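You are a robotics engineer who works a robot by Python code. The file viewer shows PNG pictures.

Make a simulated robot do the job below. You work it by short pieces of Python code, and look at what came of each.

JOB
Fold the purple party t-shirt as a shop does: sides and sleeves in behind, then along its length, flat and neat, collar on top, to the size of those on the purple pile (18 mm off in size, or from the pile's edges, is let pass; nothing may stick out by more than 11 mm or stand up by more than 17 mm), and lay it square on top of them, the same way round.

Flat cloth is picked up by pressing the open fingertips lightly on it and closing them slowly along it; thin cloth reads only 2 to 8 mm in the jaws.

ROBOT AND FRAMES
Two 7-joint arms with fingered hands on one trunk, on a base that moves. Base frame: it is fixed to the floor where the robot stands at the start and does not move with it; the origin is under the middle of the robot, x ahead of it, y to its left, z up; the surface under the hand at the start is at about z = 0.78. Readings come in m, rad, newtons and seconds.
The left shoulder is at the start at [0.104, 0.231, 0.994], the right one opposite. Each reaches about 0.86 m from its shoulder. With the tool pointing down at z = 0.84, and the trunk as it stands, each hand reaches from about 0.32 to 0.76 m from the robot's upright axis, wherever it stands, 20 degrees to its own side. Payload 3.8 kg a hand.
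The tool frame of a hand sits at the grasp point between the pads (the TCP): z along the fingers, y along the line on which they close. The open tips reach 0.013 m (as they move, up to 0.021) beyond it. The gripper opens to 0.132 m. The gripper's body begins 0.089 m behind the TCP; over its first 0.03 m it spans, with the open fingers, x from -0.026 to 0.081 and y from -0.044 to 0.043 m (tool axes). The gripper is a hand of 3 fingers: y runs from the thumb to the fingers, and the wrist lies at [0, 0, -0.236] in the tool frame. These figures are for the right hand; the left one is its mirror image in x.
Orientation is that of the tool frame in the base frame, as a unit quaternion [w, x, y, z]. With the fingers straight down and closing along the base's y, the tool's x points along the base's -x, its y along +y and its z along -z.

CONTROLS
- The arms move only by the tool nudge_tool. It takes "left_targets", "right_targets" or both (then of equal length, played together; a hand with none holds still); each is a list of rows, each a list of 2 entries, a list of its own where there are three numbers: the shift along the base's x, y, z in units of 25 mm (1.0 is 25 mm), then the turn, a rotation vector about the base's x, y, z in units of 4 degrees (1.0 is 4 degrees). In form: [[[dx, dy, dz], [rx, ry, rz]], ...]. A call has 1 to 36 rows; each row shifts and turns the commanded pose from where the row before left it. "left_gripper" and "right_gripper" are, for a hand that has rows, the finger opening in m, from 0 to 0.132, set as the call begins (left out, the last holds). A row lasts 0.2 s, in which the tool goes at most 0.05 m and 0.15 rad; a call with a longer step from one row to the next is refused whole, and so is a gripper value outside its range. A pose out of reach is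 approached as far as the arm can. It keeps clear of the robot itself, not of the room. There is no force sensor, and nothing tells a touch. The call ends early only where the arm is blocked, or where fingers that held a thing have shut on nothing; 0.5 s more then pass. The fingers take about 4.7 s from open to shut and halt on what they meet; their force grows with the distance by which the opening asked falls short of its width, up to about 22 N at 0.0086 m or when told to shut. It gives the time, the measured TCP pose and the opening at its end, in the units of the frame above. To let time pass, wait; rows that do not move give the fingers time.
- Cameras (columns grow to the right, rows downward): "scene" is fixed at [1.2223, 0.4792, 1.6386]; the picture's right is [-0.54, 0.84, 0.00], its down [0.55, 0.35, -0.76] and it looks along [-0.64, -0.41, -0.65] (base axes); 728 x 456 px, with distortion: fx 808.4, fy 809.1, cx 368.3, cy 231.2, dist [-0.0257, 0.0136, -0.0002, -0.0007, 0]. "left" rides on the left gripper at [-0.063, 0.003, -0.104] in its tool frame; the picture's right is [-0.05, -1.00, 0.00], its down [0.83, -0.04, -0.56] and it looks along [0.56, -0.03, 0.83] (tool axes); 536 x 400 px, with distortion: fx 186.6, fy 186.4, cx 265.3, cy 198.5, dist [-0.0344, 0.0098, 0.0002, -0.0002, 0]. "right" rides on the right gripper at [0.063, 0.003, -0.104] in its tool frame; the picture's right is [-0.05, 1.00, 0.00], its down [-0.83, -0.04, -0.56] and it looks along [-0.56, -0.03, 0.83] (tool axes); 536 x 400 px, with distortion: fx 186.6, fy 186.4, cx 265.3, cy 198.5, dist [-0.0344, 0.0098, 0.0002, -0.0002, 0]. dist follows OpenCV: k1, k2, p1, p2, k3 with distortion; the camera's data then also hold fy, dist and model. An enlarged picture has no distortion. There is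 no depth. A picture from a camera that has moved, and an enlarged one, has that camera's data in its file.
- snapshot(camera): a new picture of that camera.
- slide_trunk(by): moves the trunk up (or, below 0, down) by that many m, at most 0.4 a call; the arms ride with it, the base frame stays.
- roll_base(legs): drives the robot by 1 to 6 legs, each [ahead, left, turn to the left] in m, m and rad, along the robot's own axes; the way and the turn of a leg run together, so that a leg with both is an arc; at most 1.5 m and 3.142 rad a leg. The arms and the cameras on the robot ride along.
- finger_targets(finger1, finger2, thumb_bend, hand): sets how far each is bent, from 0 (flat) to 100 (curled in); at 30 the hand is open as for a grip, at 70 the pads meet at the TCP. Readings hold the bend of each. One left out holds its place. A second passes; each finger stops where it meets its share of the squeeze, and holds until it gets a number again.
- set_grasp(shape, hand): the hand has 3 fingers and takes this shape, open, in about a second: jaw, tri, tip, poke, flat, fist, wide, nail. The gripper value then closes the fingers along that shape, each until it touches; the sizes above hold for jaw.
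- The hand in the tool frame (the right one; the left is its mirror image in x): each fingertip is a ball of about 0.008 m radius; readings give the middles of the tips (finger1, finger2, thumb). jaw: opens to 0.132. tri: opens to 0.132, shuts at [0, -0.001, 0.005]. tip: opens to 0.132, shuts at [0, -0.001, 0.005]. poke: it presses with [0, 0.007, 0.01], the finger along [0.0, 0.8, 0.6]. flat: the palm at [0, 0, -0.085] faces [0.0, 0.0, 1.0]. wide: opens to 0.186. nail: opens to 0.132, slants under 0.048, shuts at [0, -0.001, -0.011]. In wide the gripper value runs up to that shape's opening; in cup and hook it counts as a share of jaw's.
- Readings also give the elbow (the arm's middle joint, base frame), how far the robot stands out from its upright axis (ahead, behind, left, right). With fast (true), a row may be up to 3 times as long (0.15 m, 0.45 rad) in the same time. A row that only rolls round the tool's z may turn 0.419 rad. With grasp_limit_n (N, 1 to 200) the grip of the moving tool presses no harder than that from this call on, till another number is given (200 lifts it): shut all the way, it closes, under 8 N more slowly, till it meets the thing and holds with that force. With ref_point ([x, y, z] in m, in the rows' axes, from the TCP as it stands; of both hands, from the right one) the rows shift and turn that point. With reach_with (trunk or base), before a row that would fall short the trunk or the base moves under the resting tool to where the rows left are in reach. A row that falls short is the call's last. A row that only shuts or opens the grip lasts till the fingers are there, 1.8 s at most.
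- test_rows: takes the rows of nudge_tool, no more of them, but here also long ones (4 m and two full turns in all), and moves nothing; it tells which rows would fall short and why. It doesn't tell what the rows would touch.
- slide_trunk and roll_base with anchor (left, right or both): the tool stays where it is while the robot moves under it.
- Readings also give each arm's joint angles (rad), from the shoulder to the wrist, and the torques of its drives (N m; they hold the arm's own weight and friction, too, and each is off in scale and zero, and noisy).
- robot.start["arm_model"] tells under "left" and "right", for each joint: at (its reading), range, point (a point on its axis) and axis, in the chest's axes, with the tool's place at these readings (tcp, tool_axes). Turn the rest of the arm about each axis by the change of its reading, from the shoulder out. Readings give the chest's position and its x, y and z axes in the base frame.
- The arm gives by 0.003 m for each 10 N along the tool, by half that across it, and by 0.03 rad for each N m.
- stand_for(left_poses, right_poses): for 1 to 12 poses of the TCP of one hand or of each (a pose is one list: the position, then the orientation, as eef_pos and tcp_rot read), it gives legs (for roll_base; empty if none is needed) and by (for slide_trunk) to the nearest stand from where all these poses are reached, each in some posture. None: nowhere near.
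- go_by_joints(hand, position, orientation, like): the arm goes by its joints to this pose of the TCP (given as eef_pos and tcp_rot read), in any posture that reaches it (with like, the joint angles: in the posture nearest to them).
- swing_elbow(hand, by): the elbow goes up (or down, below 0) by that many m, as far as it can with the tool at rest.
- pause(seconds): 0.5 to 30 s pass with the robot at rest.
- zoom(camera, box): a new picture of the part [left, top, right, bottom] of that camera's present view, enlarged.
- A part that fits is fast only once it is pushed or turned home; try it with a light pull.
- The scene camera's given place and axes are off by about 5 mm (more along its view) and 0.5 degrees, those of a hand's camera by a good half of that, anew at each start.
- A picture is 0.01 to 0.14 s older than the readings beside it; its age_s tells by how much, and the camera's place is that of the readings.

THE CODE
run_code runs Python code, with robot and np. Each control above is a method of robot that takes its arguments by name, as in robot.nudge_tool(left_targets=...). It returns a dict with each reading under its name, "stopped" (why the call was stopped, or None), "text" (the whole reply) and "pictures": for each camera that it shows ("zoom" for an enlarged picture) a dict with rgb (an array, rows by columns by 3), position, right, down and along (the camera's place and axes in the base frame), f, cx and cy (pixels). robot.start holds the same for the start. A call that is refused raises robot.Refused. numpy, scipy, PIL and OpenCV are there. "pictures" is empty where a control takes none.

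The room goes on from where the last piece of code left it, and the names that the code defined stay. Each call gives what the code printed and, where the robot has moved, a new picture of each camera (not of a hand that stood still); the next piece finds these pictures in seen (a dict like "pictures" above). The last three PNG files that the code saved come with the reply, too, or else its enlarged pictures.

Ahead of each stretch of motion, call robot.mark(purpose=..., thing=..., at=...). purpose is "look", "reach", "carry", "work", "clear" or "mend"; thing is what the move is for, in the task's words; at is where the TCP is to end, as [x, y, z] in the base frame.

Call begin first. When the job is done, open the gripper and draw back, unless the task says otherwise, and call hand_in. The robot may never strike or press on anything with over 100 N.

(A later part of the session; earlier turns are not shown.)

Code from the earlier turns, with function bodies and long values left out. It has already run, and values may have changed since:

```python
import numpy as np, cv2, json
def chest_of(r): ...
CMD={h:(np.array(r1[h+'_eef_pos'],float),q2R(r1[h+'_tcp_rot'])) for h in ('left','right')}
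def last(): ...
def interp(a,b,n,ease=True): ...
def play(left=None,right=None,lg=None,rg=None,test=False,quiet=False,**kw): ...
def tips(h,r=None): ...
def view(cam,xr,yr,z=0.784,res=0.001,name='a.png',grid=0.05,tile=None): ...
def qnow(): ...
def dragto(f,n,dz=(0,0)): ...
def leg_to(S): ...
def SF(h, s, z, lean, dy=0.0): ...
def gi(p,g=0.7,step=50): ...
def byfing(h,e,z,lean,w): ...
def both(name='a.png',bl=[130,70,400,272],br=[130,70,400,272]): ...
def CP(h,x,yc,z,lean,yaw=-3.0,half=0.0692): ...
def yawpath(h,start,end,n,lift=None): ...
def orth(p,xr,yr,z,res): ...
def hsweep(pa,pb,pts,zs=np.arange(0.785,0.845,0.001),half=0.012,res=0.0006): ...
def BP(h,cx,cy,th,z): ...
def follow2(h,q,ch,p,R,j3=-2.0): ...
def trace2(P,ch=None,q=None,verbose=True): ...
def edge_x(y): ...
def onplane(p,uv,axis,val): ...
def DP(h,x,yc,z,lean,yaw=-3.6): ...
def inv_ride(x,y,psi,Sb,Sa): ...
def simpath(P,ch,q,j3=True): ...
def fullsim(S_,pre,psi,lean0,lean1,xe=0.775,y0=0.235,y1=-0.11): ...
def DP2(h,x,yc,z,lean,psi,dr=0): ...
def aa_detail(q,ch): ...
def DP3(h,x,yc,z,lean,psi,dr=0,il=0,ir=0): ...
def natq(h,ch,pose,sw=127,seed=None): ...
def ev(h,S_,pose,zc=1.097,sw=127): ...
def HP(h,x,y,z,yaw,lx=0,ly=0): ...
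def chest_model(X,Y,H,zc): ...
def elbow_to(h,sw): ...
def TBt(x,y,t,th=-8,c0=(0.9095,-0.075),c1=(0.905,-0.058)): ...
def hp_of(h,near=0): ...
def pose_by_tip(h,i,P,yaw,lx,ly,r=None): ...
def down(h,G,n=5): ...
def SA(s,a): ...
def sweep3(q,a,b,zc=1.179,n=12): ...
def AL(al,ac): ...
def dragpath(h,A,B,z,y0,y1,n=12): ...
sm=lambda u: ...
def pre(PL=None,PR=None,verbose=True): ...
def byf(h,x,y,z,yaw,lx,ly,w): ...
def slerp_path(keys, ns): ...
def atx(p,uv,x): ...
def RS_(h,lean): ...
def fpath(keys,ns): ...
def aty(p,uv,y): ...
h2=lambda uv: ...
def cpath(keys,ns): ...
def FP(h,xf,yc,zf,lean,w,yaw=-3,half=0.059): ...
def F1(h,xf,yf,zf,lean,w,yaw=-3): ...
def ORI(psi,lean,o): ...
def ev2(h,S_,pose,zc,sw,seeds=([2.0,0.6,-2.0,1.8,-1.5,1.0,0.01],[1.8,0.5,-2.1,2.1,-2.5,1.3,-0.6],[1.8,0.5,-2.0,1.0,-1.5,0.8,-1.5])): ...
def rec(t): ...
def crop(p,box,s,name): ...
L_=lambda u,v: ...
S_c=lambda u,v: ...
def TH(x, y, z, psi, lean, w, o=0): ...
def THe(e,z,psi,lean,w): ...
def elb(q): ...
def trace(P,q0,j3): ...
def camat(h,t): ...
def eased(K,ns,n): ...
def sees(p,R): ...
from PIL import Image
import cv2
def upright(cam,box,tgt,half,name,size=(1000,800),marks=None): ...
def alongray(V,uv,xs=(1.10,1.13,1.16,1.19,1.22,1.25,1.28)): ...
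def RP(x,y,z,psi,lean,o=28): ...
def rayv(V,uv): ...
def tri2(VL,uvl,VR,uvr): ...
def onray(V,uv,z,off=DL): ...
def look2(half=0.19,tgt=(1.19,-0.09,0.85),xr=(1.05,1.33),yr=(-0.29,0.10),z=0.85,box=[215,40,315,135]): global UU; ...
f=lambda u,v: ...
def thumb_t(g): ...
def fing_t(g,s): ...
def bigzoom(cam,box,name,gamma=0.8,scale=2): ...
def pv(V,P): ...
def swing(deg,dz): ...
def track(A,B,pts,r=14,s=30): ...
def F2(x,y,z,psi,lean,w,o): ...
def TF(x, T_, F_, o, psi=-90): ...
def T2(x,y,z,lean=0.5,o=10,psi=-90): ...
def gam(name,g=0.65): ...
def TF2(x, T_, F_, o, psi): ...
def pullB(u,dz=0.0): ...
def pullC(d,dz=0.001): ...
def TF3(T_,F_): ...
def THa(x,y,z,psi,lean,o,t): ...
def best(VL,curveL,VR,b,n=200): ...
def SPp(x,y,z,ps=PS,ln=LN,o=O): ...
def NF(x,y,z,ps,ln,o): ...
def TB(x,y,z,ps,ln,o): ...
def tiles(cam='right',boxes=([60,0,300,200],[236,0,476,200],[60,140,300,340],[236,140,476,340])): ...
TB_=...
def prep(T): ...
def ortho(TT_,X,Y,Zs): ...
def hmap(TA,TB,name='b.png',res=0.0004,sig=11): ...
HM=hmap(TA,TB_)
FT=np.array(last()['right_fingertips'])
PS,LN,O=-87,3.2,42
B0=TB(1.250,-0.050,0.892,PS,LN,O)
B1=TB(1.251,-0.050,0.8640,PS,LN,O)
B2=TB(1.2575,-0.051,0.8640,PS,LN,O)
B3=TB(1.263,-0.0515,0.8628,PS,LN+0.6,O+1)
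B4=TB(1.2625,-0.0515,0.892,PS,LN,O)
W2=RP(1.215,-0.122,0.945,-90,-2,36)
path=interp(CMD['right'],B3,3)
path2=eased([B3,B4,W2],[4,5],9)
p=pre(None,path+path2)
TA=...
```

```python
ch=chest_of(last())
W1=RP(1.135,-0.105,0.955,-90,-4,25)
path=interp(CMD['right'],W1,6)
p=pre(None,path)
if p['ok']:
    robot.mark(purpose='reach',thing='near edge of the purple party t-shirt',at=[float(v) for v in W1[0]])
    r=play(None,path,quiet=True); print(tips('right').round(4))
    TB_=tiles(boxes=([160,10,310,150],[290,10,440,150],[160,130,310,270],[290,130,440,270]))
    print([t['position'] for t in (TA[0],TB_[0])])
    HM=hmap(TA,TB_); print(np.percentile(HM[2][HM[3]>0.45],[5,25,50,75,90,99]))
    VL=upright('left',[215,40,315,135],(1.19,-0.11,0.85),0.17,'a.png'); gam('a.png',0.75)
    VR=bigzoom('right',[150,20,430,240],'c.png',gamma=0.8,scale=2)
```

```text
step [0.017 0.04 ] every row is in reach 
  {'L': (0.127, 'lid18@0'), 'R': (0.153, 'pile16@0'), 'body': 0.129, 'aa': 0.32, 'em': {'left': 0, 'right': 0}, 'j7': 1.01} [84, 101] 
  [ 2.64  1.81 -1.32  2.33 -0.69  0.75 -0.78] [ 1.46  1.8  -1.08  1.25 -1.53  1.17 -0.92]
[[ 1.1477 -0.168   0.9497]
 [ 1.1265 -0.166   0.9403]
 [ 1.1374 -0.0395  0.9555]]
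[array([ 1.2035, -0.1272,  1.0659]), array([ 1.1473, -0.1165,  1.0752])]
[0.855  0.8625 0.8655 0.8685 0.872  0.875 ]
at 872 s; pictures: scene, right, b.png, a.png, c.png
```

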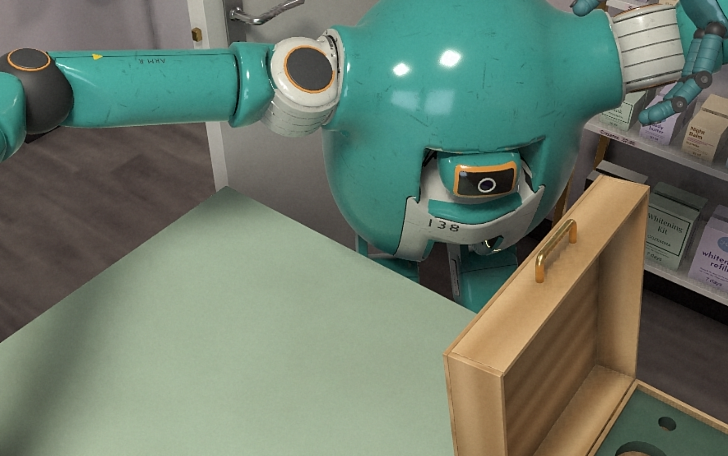

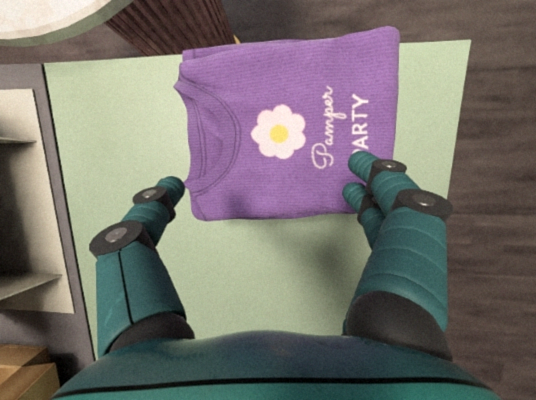

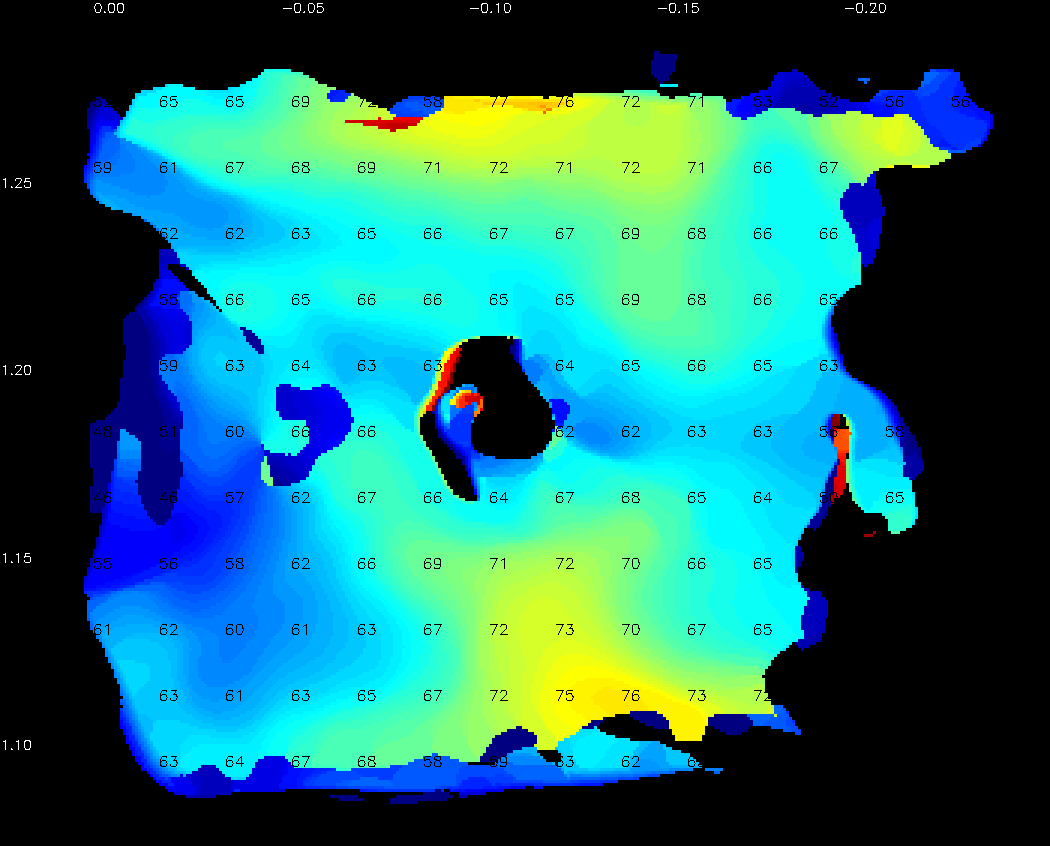

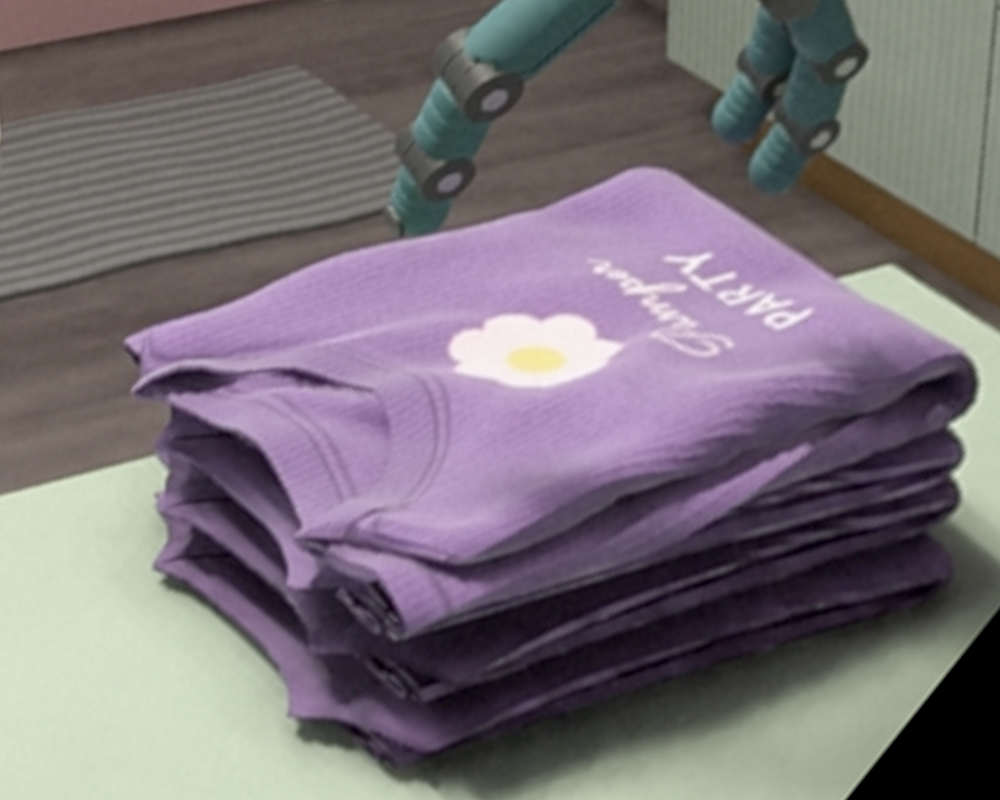

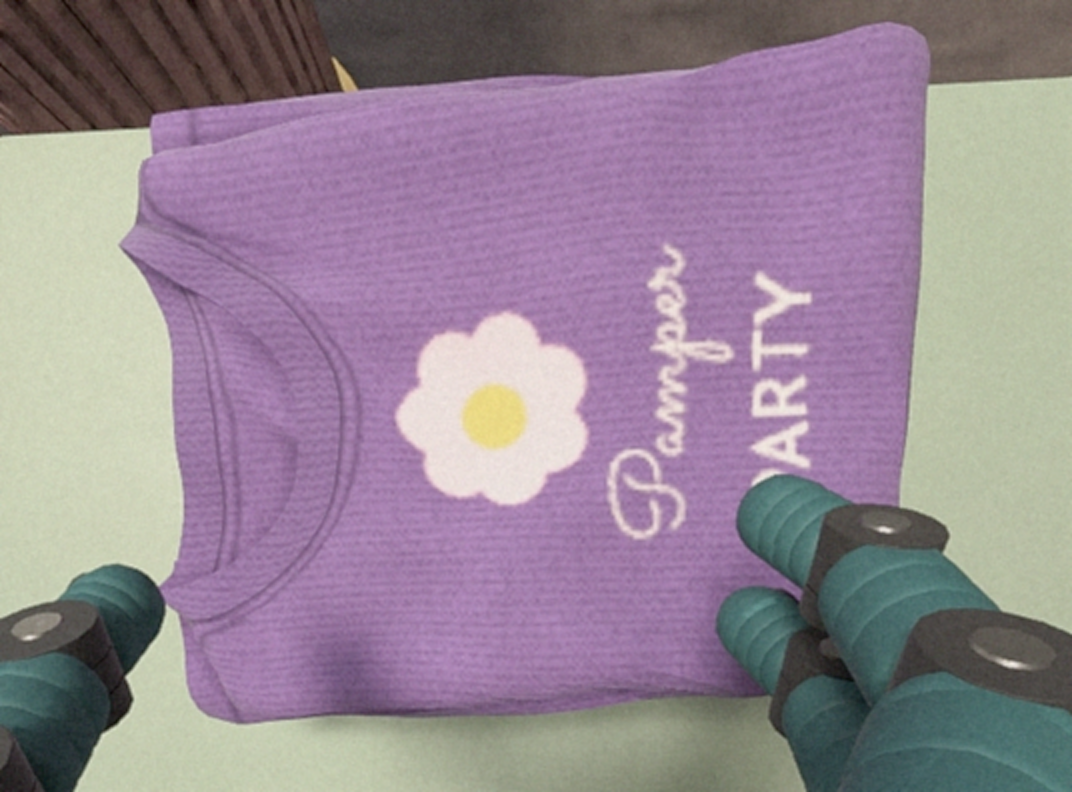

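```python
ch=chest_of(last())
FT=np.array(last()['right_fingertips'])
PS,LN,O=-90,-8,13
N0=NF(1.116,-0.134,0.895,PS,LN,O); N1=NF(1.116,-0.133,0.8620,PS,LN,O); N2=NF(1.109,-0.132,0.8620,PS,LN,O); N3=NF(1.109,-0.132,0.892,PS,LN,O)
print((N1[0]+N1[1].apply(FT)).round(3))
path=eased([CMD['right'],N0,N1],[5,4],9)+interp(N1,N2,3)
p=pre(None,path)
if p['ok']:
    robot.mark(purpose='work',thing='near edge of the purple party t-shirt',at=[float(v) for v in N2[0]])
    r=play(None,path,quiet=True); print(tips('right').round(4))
    VL=upright('left',[215,40,315,135],(1.19,-0.11,0.85),0.17,'a.png'); gam('a.png',0.75)
    view('right',(1.05,1.33),(-0.29,0.10),z=0.862,res=0.0004,name='c.png')
```

```text
[[ 1.139 -0.135  0.867]
 [ 1.116 -0.133  0.862]
 [ 1.127 -0.007  0.883]]
step [0.016 0.065] every row is in reach 
  {'L': (0.127, 'lid18@0'), 'R': (0.1, 'pile16@10'), 'body': 0.129, 'aa': 0.32, 'em': {'left': 0, 'right': 0}, 'j7': 1.05} [84, 102] 
  [ 2.64  1.81 -1.32  2.33 -0.69  0.75 -0.78] [ 1.4   1.63 -1.08  1.08 -1.37  1.22 -1.02]
[[ 1.1319 -0.133   0.8672]
 [ 1.1092 -0.1311  0.8626]
 [ 1.1204 -0.0055  0.8836]]
at 874 s; pictures: scene, right, a.png, c.png
```

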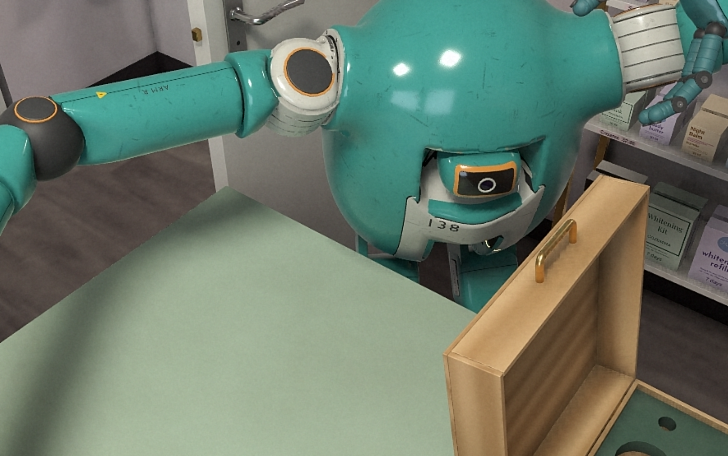

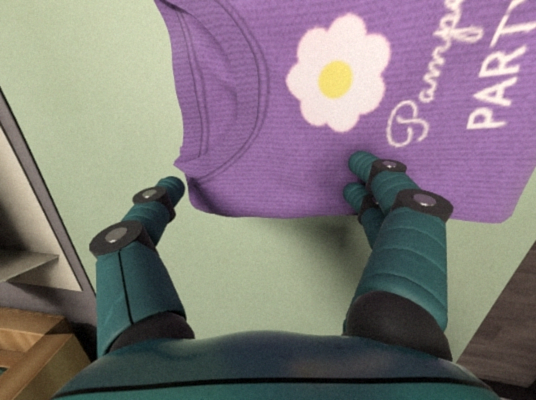

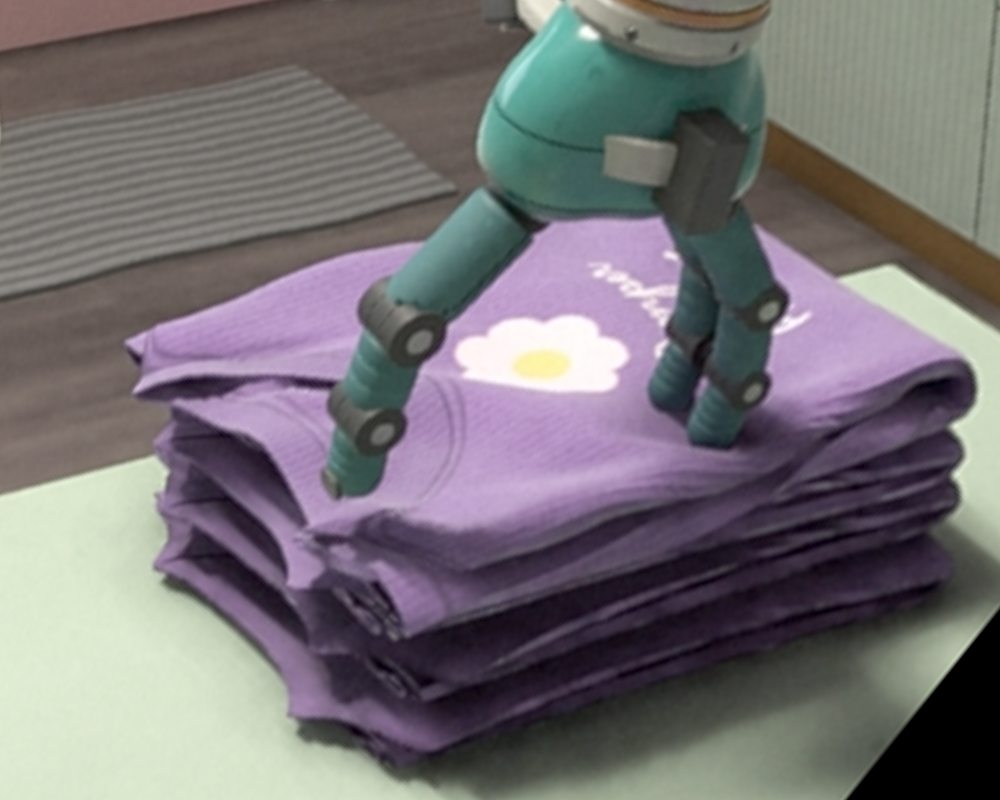

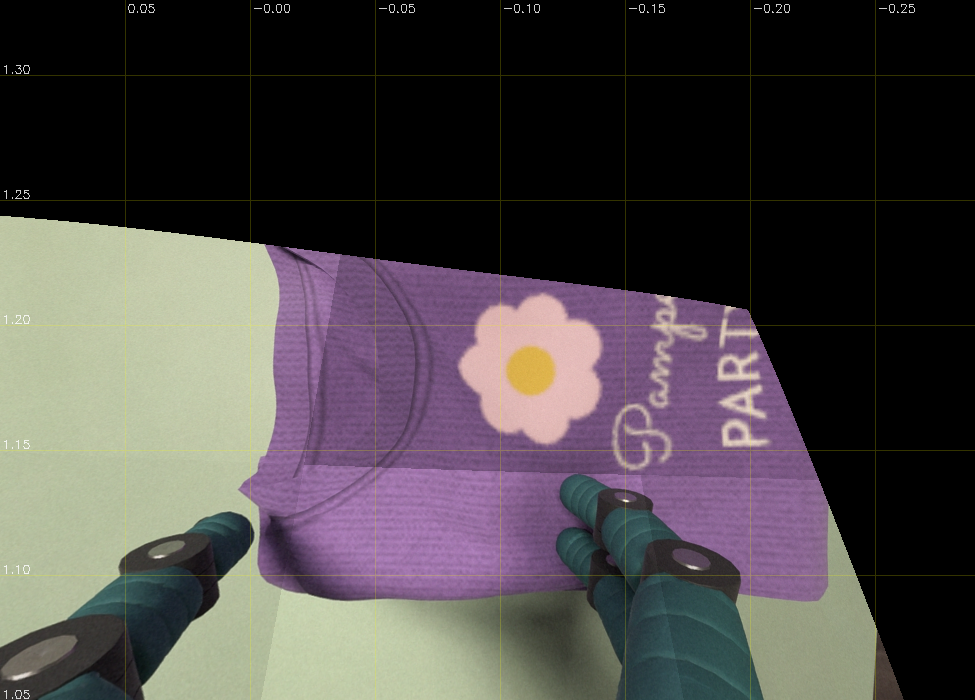

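```python
ch=chest_of(last())
P0=CMD['right']
W1=RP(1.15,-0.115,0.975,-90,0,26)
path=eased([P0,(P0[0]+[0,0,0.03],P0[1]),W1],[4,6],10)
p=pre(None,path)
if p['ok']:
    robot.mark(purpose='clear',thing='purple party t-shirt',at=[float(v) for v in W1[0]])
    r=play(None,path,quiet=True); print(tips('right').round(4))
    TA=tiles(boxes=([140,40,290,180],[260,40,410,180],[140,140,290,280],[260,140,410,280]))
    VL=upright('left',[215,40,315,135],(1.19,-0.11,0.85),0.17,'a.png'); gam('a.png',0.75)
    VR=bigzoom('right',[140,50,400,260],'b.png',gamma=0.8,scale=2)
    view('right',(1.05,1.33),(-0.29,0.10),z=0.858,res=0.0004,name='c.png')
```

```text
step [0.021 0.069] every row is in reach 
  {'L': (0.127, 'lid18@0'), 'R': (0.102, 'pile16@0'), 'body': 0.129, 'aa': 0.319, 'em': {'left': 0, 'right': 0}, 'j7': 1.02} [84, 97] 
  [ 2.64  1.81 -1.32  2.33 -0.69  0.75 -0.78] [ 1.51  1.75 -1.04  1.16 -1.62  1.27 -0.98]
[[ 1.1631 -0.1775  0.9748]
 [ 1.142  -0.1763  0.9651]
 [ 1.152  -0.049   0.9713]]
at 877 s; pictures: scene, right, a.png, b.png, c.png
```

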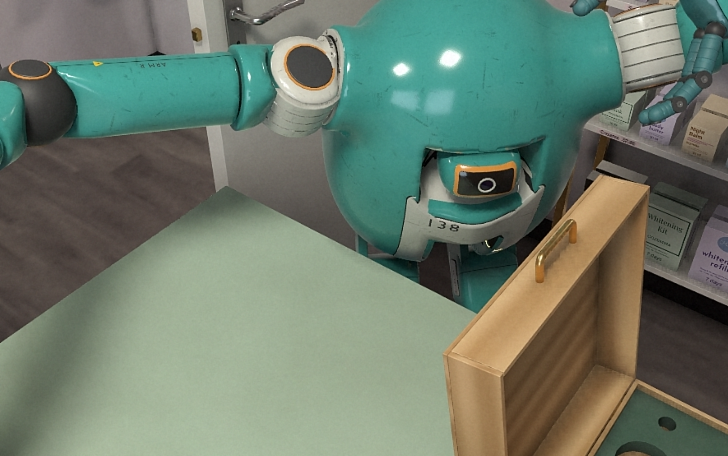

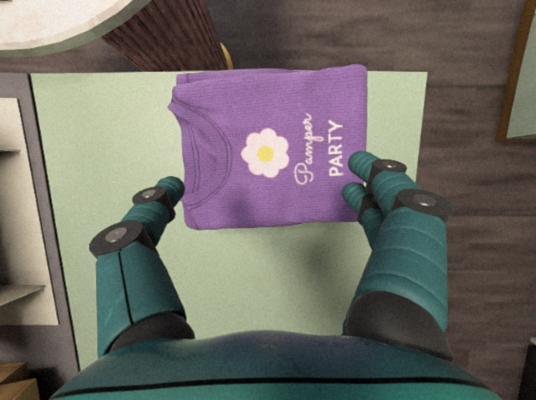

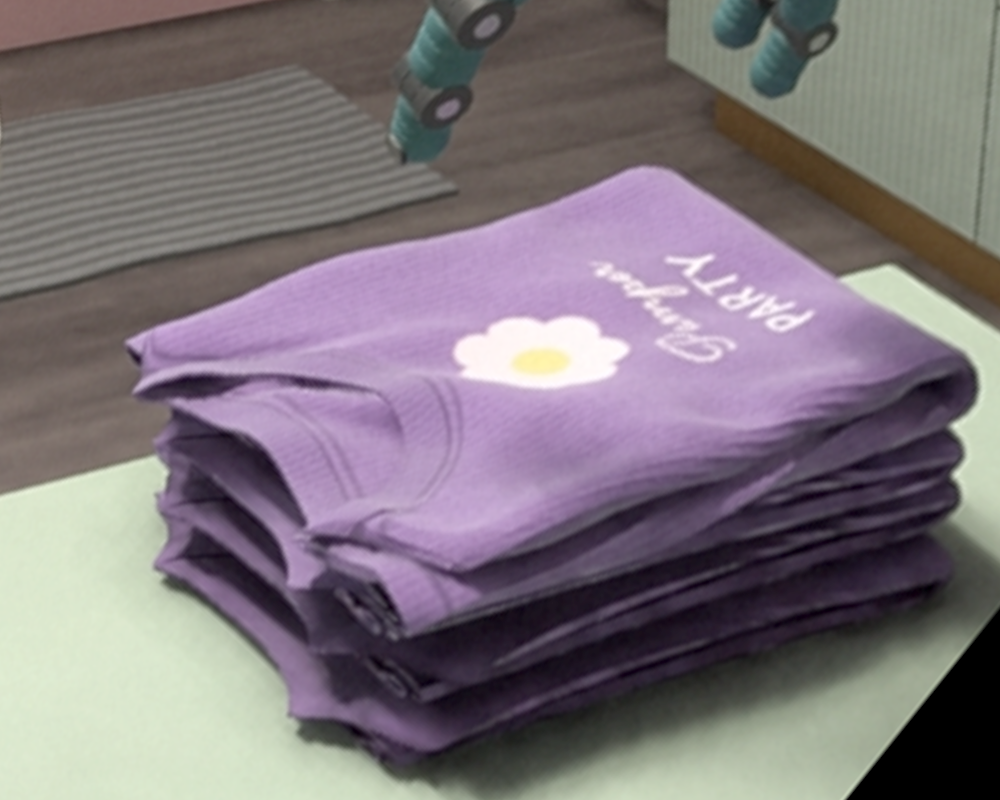

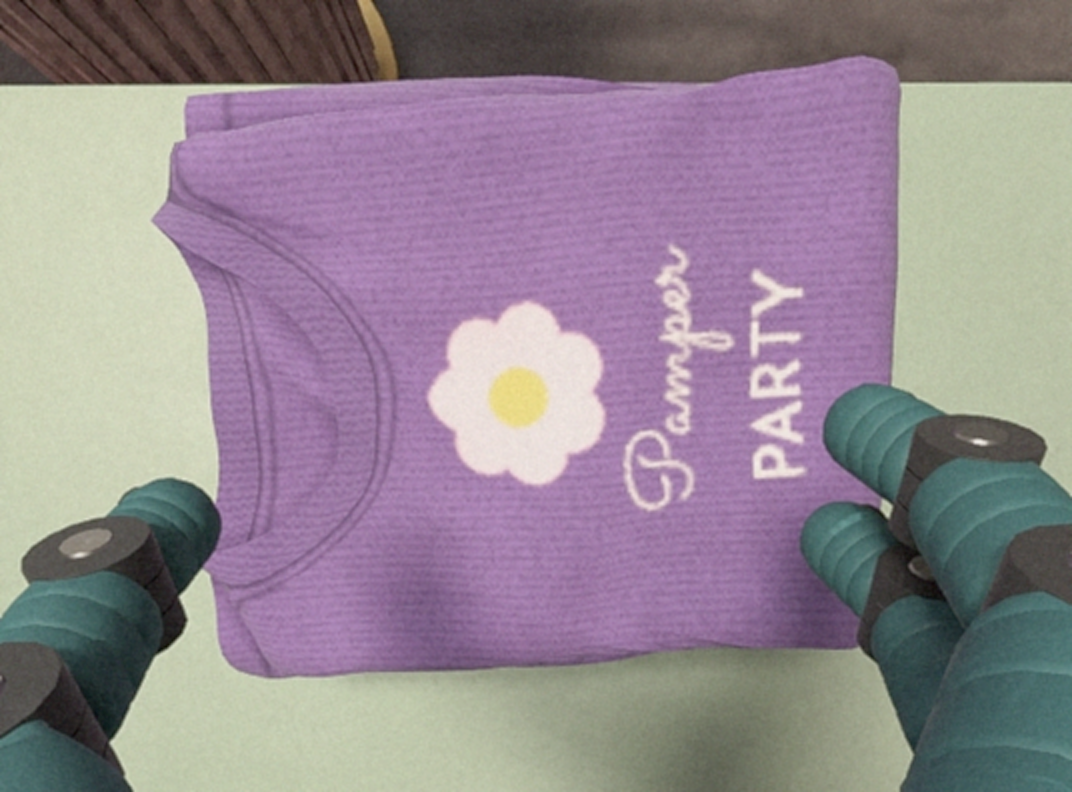

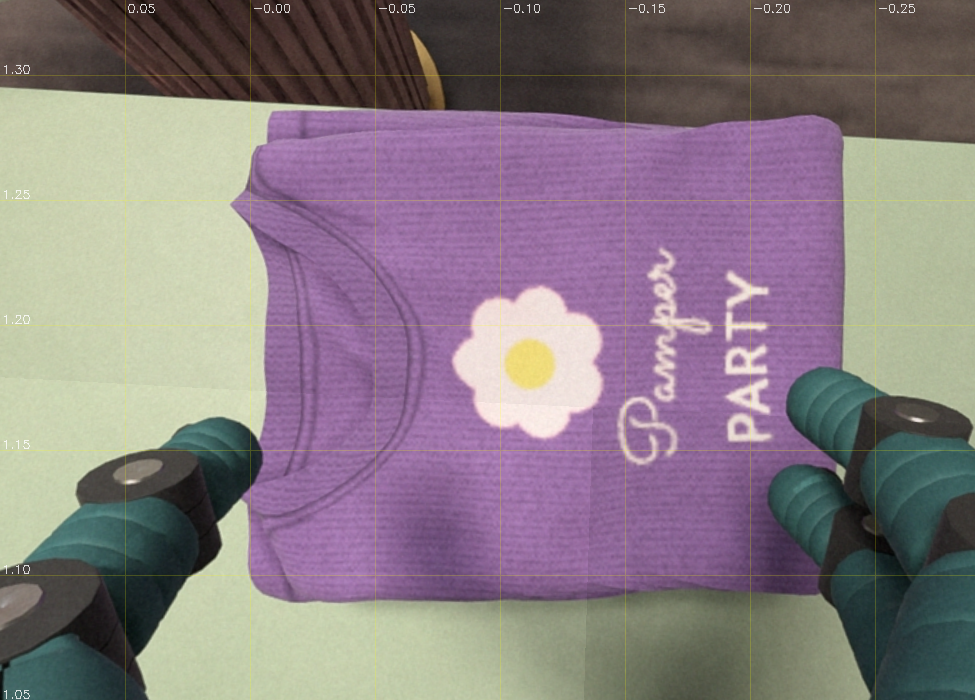

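```python
ch=chest_of(last())
FT=np.array(last()['right_fingertips'])
PS,LN,O=-90,17,42
M0=TB(1.254,-0.056,0.893,PS,LN,O); M1=TB(1.255,-0.056,0.8560,PS,LN,O); M2=TB(1.244,-0.056,0.8560,PS,LN,O)
print((M1[0]+M1[1].apply(FT)).round(3))
path=eased([CMD['right'],M0,M1],[7,4.5],13)
p=pre(None,path+interp(M1,M2,5))
if p['ok']:
    robot.mark(purpose='reach',thing='far edge of the purple party t-shirt',at=[float(v) for v in M1[0]])
    r=play(None,path,quiet=True); print(tips('right').round(4))
    view('right',(1.15,1.35),(-0.27,0.05),z=0.856,res=0.0003,name='b.png')
    robot.mark(purpose='work',thing='far edge of the purple party t-shirt',at=[float(v) for v in M2[0]])
    r=play(None,interp(M1,M2,5),quiet=True); print(tips('right').round(4))
    VL=upright('left',[215,40,315,135],(1.19,-0.11,0.85),0.17,'a.png'); gam('a.png',0.75)
    view('right',(1.15,1.35),(-0.27,0.05),z=0.856,res=0.0003,name='c.png')
```

```text
[[ 1.264 -0.177  0.9  ]
 [ 1.247 -0.18   0.885]
 [ 1.255 -0.056  0.856]]
step [0.023 0.081] every row is in reach 
  {'L': (0.127, 'lid18@0'), 'R': (0.073, 'pile16@12'), 'body': 0.129, 'aa': 0.319, 'em': {'left': 0, 'right': 0}, 'j7': 1.08} [84, 103] 
  [ 2.64  1.81 -1.32  2.33 -0.69  0.75 -0.78] [ 1.42  1.46 -1.16  0.92 -2.1   0.94 -0.87]
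[[ 1.2646 -0.1752  0.902 ]
 [ 1.2471 -0.1782  0.8869]
 [ 1.2565 -0.0555  0.86  ]]
[[ 1.254  -0.1758  0.9017]
 [ 1.2365 -0.1787  0.8866]
 [ 1.2463 -0.0547  0.8589]]
at 882 s; pictures: scene, right, b.png, a.png, c.png
```

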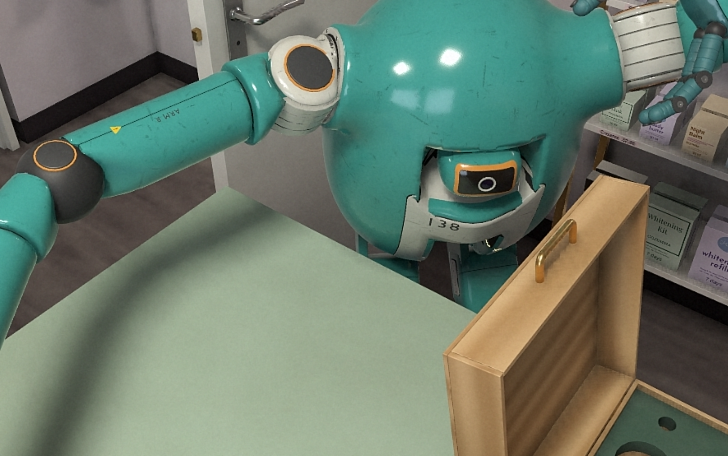

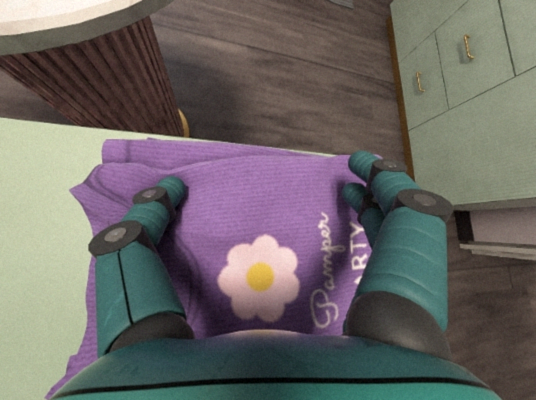

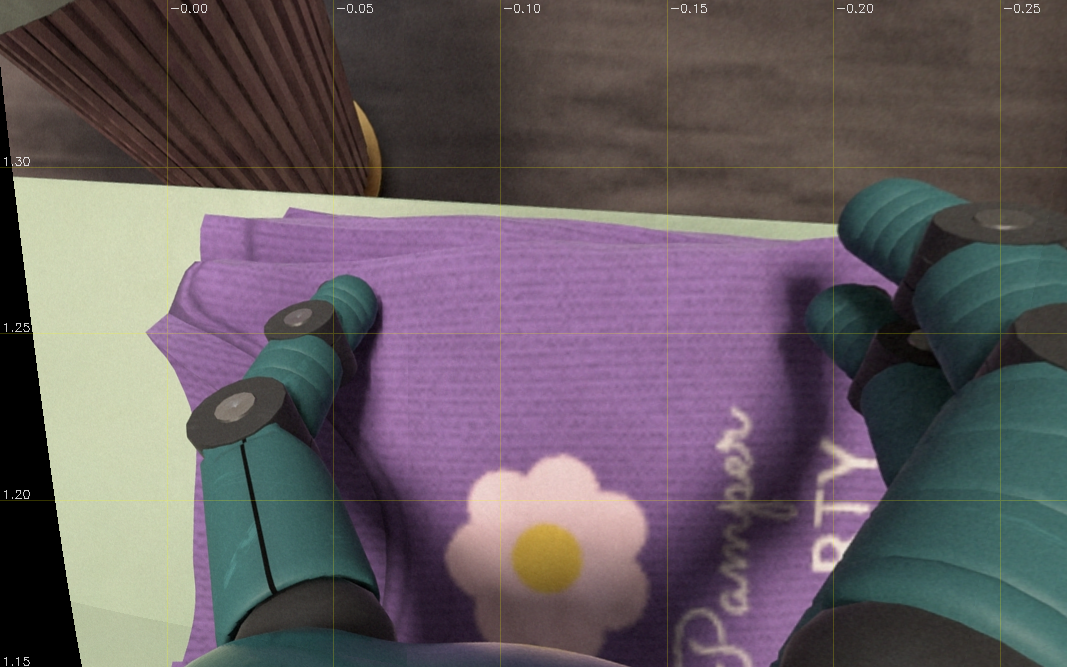

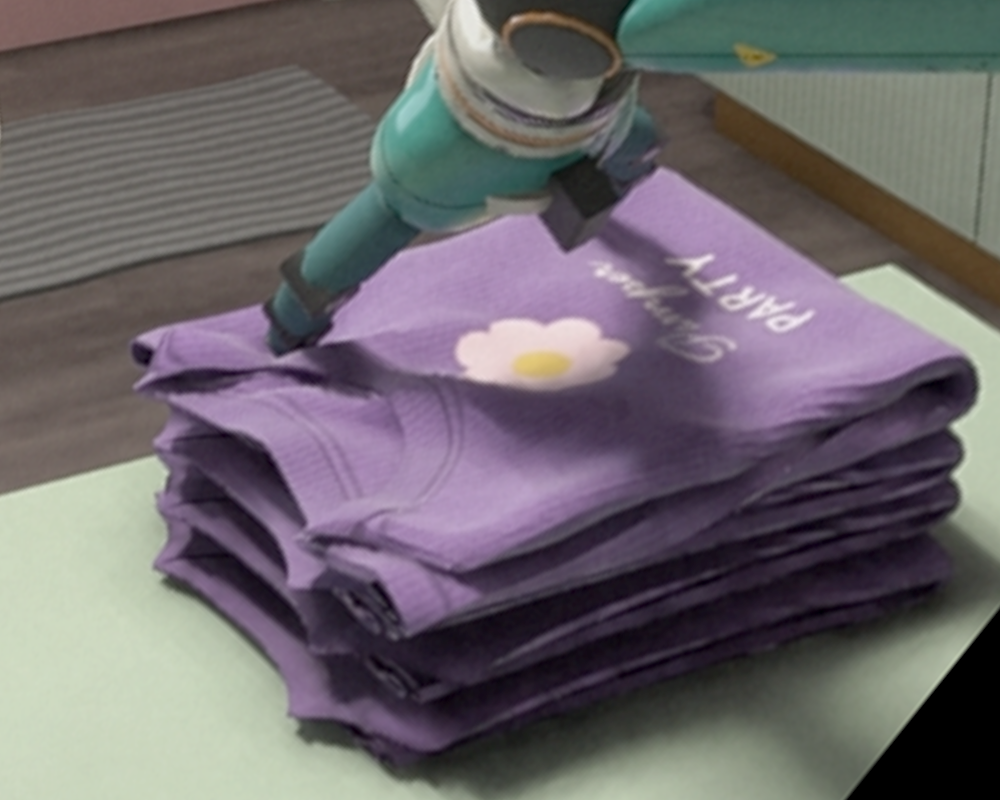

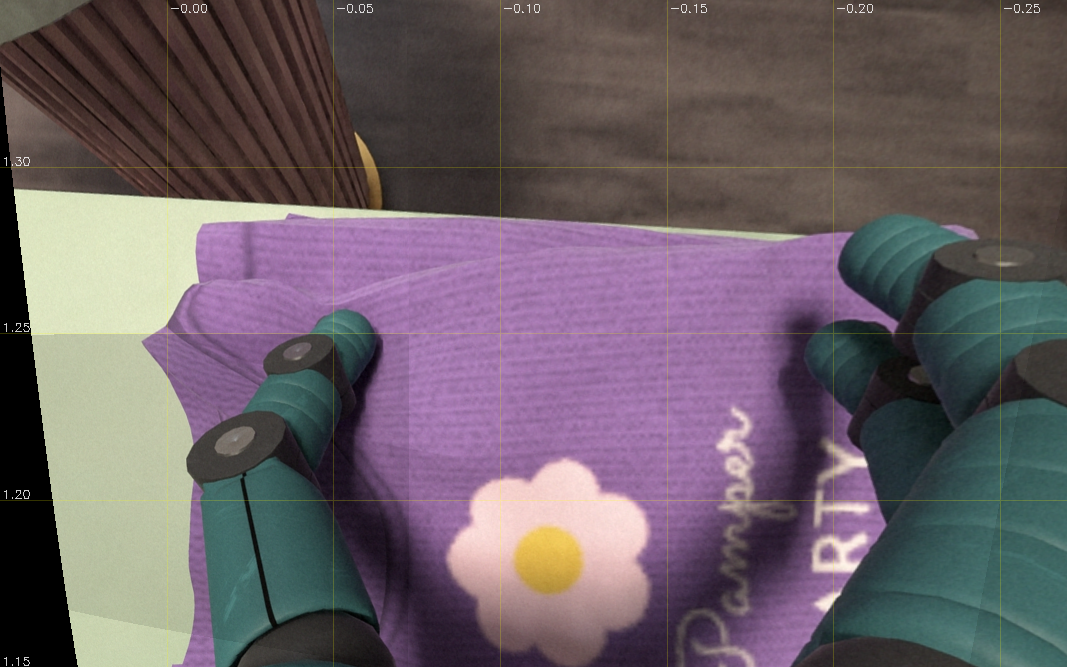

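```python
ch=chest_of(last())
M3=TB(1.2455,-0.056,0.8580,PS,LN,O); M4=TB(1.2635,-0.0555,0.8585,PS,LN,O+1)
path=interp(CMD['right'],M3,1)+interp(M3,M4,7)
p=pre(None,path)
if p['ok']:
    robot.mark(purpose='work',thing='far edge of the purple party t-shirt',at=[float(v) for v in M4[0]])
    r=play(None,path,quiet=True); print(tips('right').round(4))
    VL=upright('left',[215,40,315,135],(1.19,-0.11,0.85),0.17,'a.png'); gam('a.png',0.75)
    view('right',(1.15,1.35),(-0.27,0.05),z=0.856,res=0.0003,name='c.png')
```

```text
step [0.003 0.003] every row is in reach 
  {'L': (0.127, 'lid18@0'), 'R': (0.074, 'pile16@7'), 'body': 0.129, 'aa': 0.32, 'em': {'left': 0, 'right': 0}, 'j7': 0.96} [84, 102] 
  [ 2.64  1.82 -1.32  2.33 -0.69  0.74 -0.78] [ 1.47  1.38 -1.2   0.76 -2.07  0.89 -0.96]
[[ 1.2723 -0.1754  0.9029]
 [ 1.2551 -0.1787  0.8877]
 [ 1.2629 -0.0548  0.8593]]
at 884 s; pictures: scene, right, a.png, c.png
```

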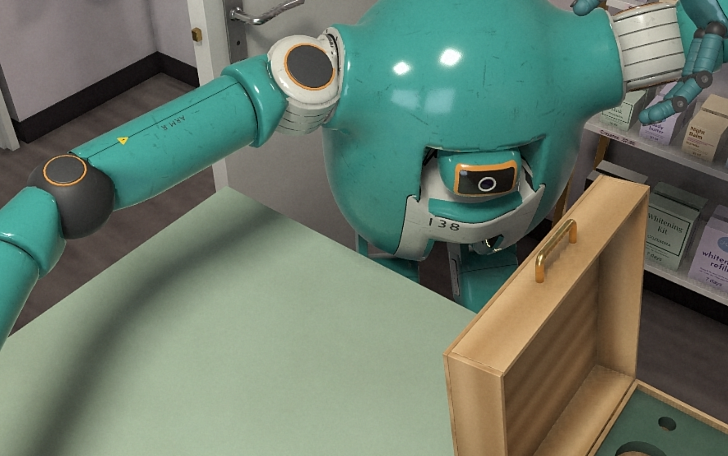

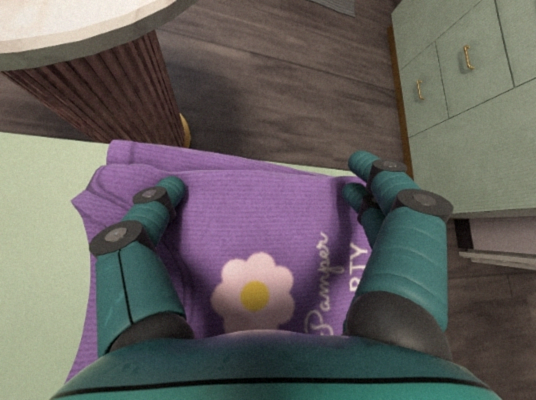

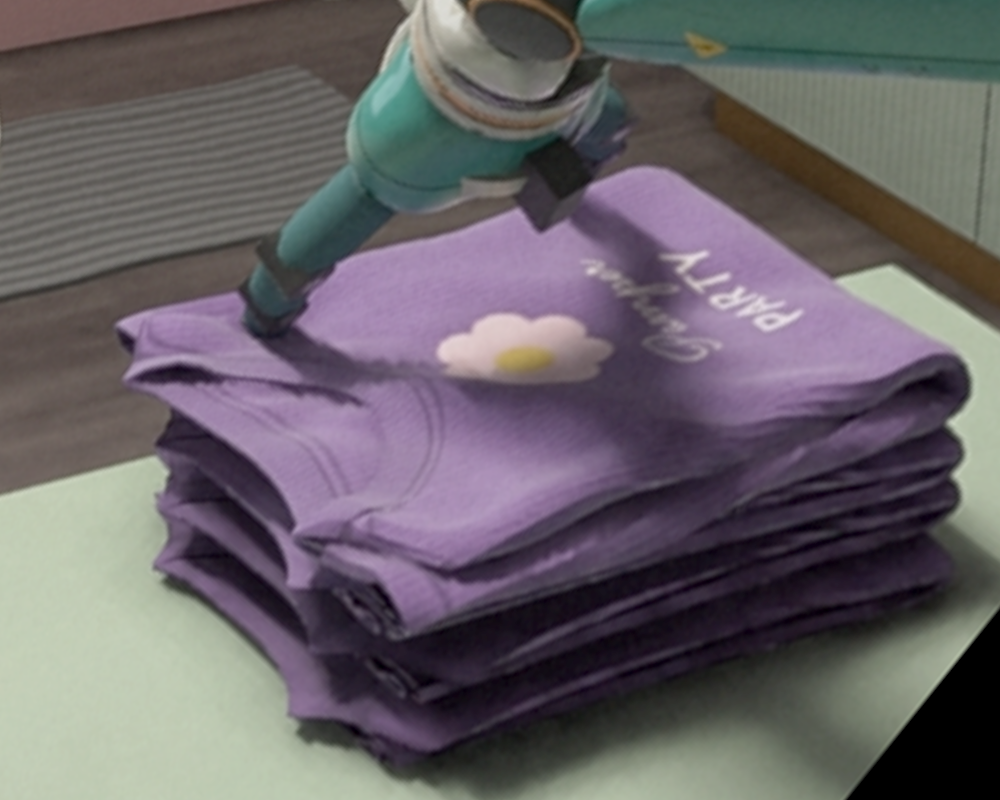

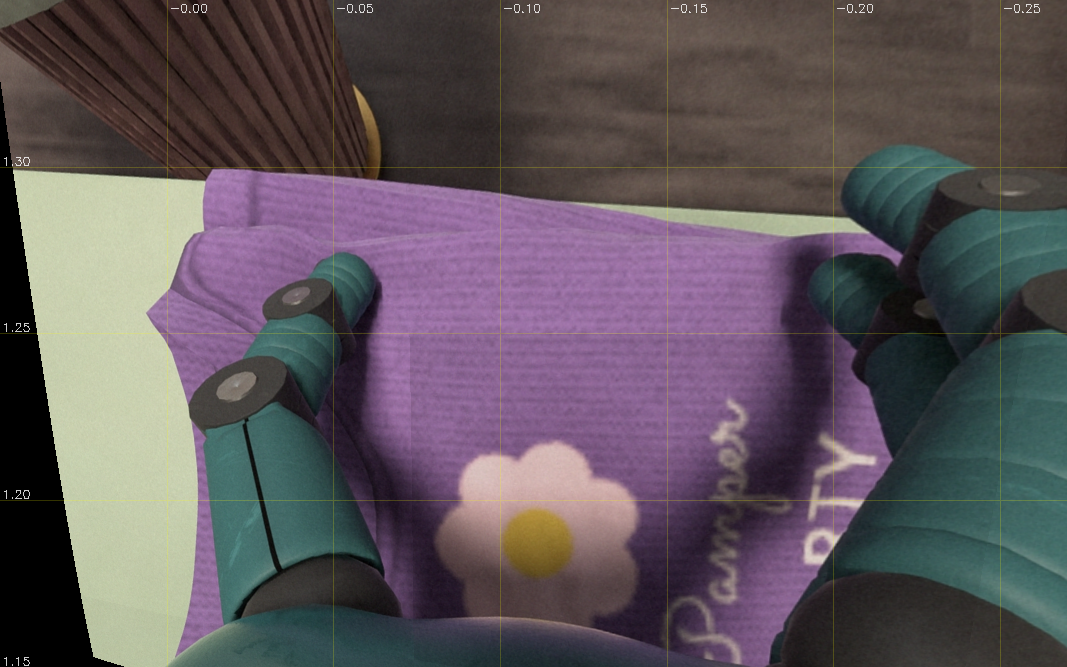

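```python
ch=chest_of(last())
P0=CMD['right']
PS,LN,O=-90,32,39
D0=TB(1.243,0.030,0.878,PS,LN,O)
path=eased([P0,(P0[0]+[0,0,0.026],P0[1]),TB(1.25,0.005,0.895,PS,27,41),D0],[4,3.5,3],12)
p=pre(None,path)
print([float((P[0]+P[1].apply(FT))[:,2].min().round(3)) for P in path])
if p['ok']:
    robot.mark(purpose='mend',thing='far hem flap of the purple party t-shirt',at=[float(v) for v in D0[0]])
    r=play(None,path,quiet=True); print(tips('right').round(4))
    VL2=upright('left',[240,60,295,115],(1.24,-0.03,0.858),0.07,'a.png'); gam('a.png',0.7)
    VR2=bigzoom('right',[150,110,310,260],'b.png',gamma=0.75,scale=2)
    view('right',(1.05,1.33),(-0.29,0.10),z=0.856,res=0.0004,name='c.png')
```

```text
step [0.035 0.069] every row is in reach 
  {'L': (0.128, 'lid18@0'), 'R': (0.076, 'pile16@0'), 'body': 0.129, 'aa': 0.318, 'em': {'left': 0, 'right': 0}, 'j7': 1.0} [84, 98] 
  [ 2.64  1.82 -1.32  2.33 -0.69  0.74 -0.78] [ 1.71  1.11 -1.31  0.58 -2.28  1.21 -1.  ]
[0.86, 0.863, 0.869, 0.876, 0.884, 0.89, 0.895, 0.894, 0.89, 0.884, 0.88, 0.878]
[[ 1.2532 -0.0743  0.9515]
 [ 1.2349 -0.0808  0.9388]
 [ 1.2437  0.0305  0.8775]]
at 887 s; pictures: scene, right, a.png, b.png, c.png
```

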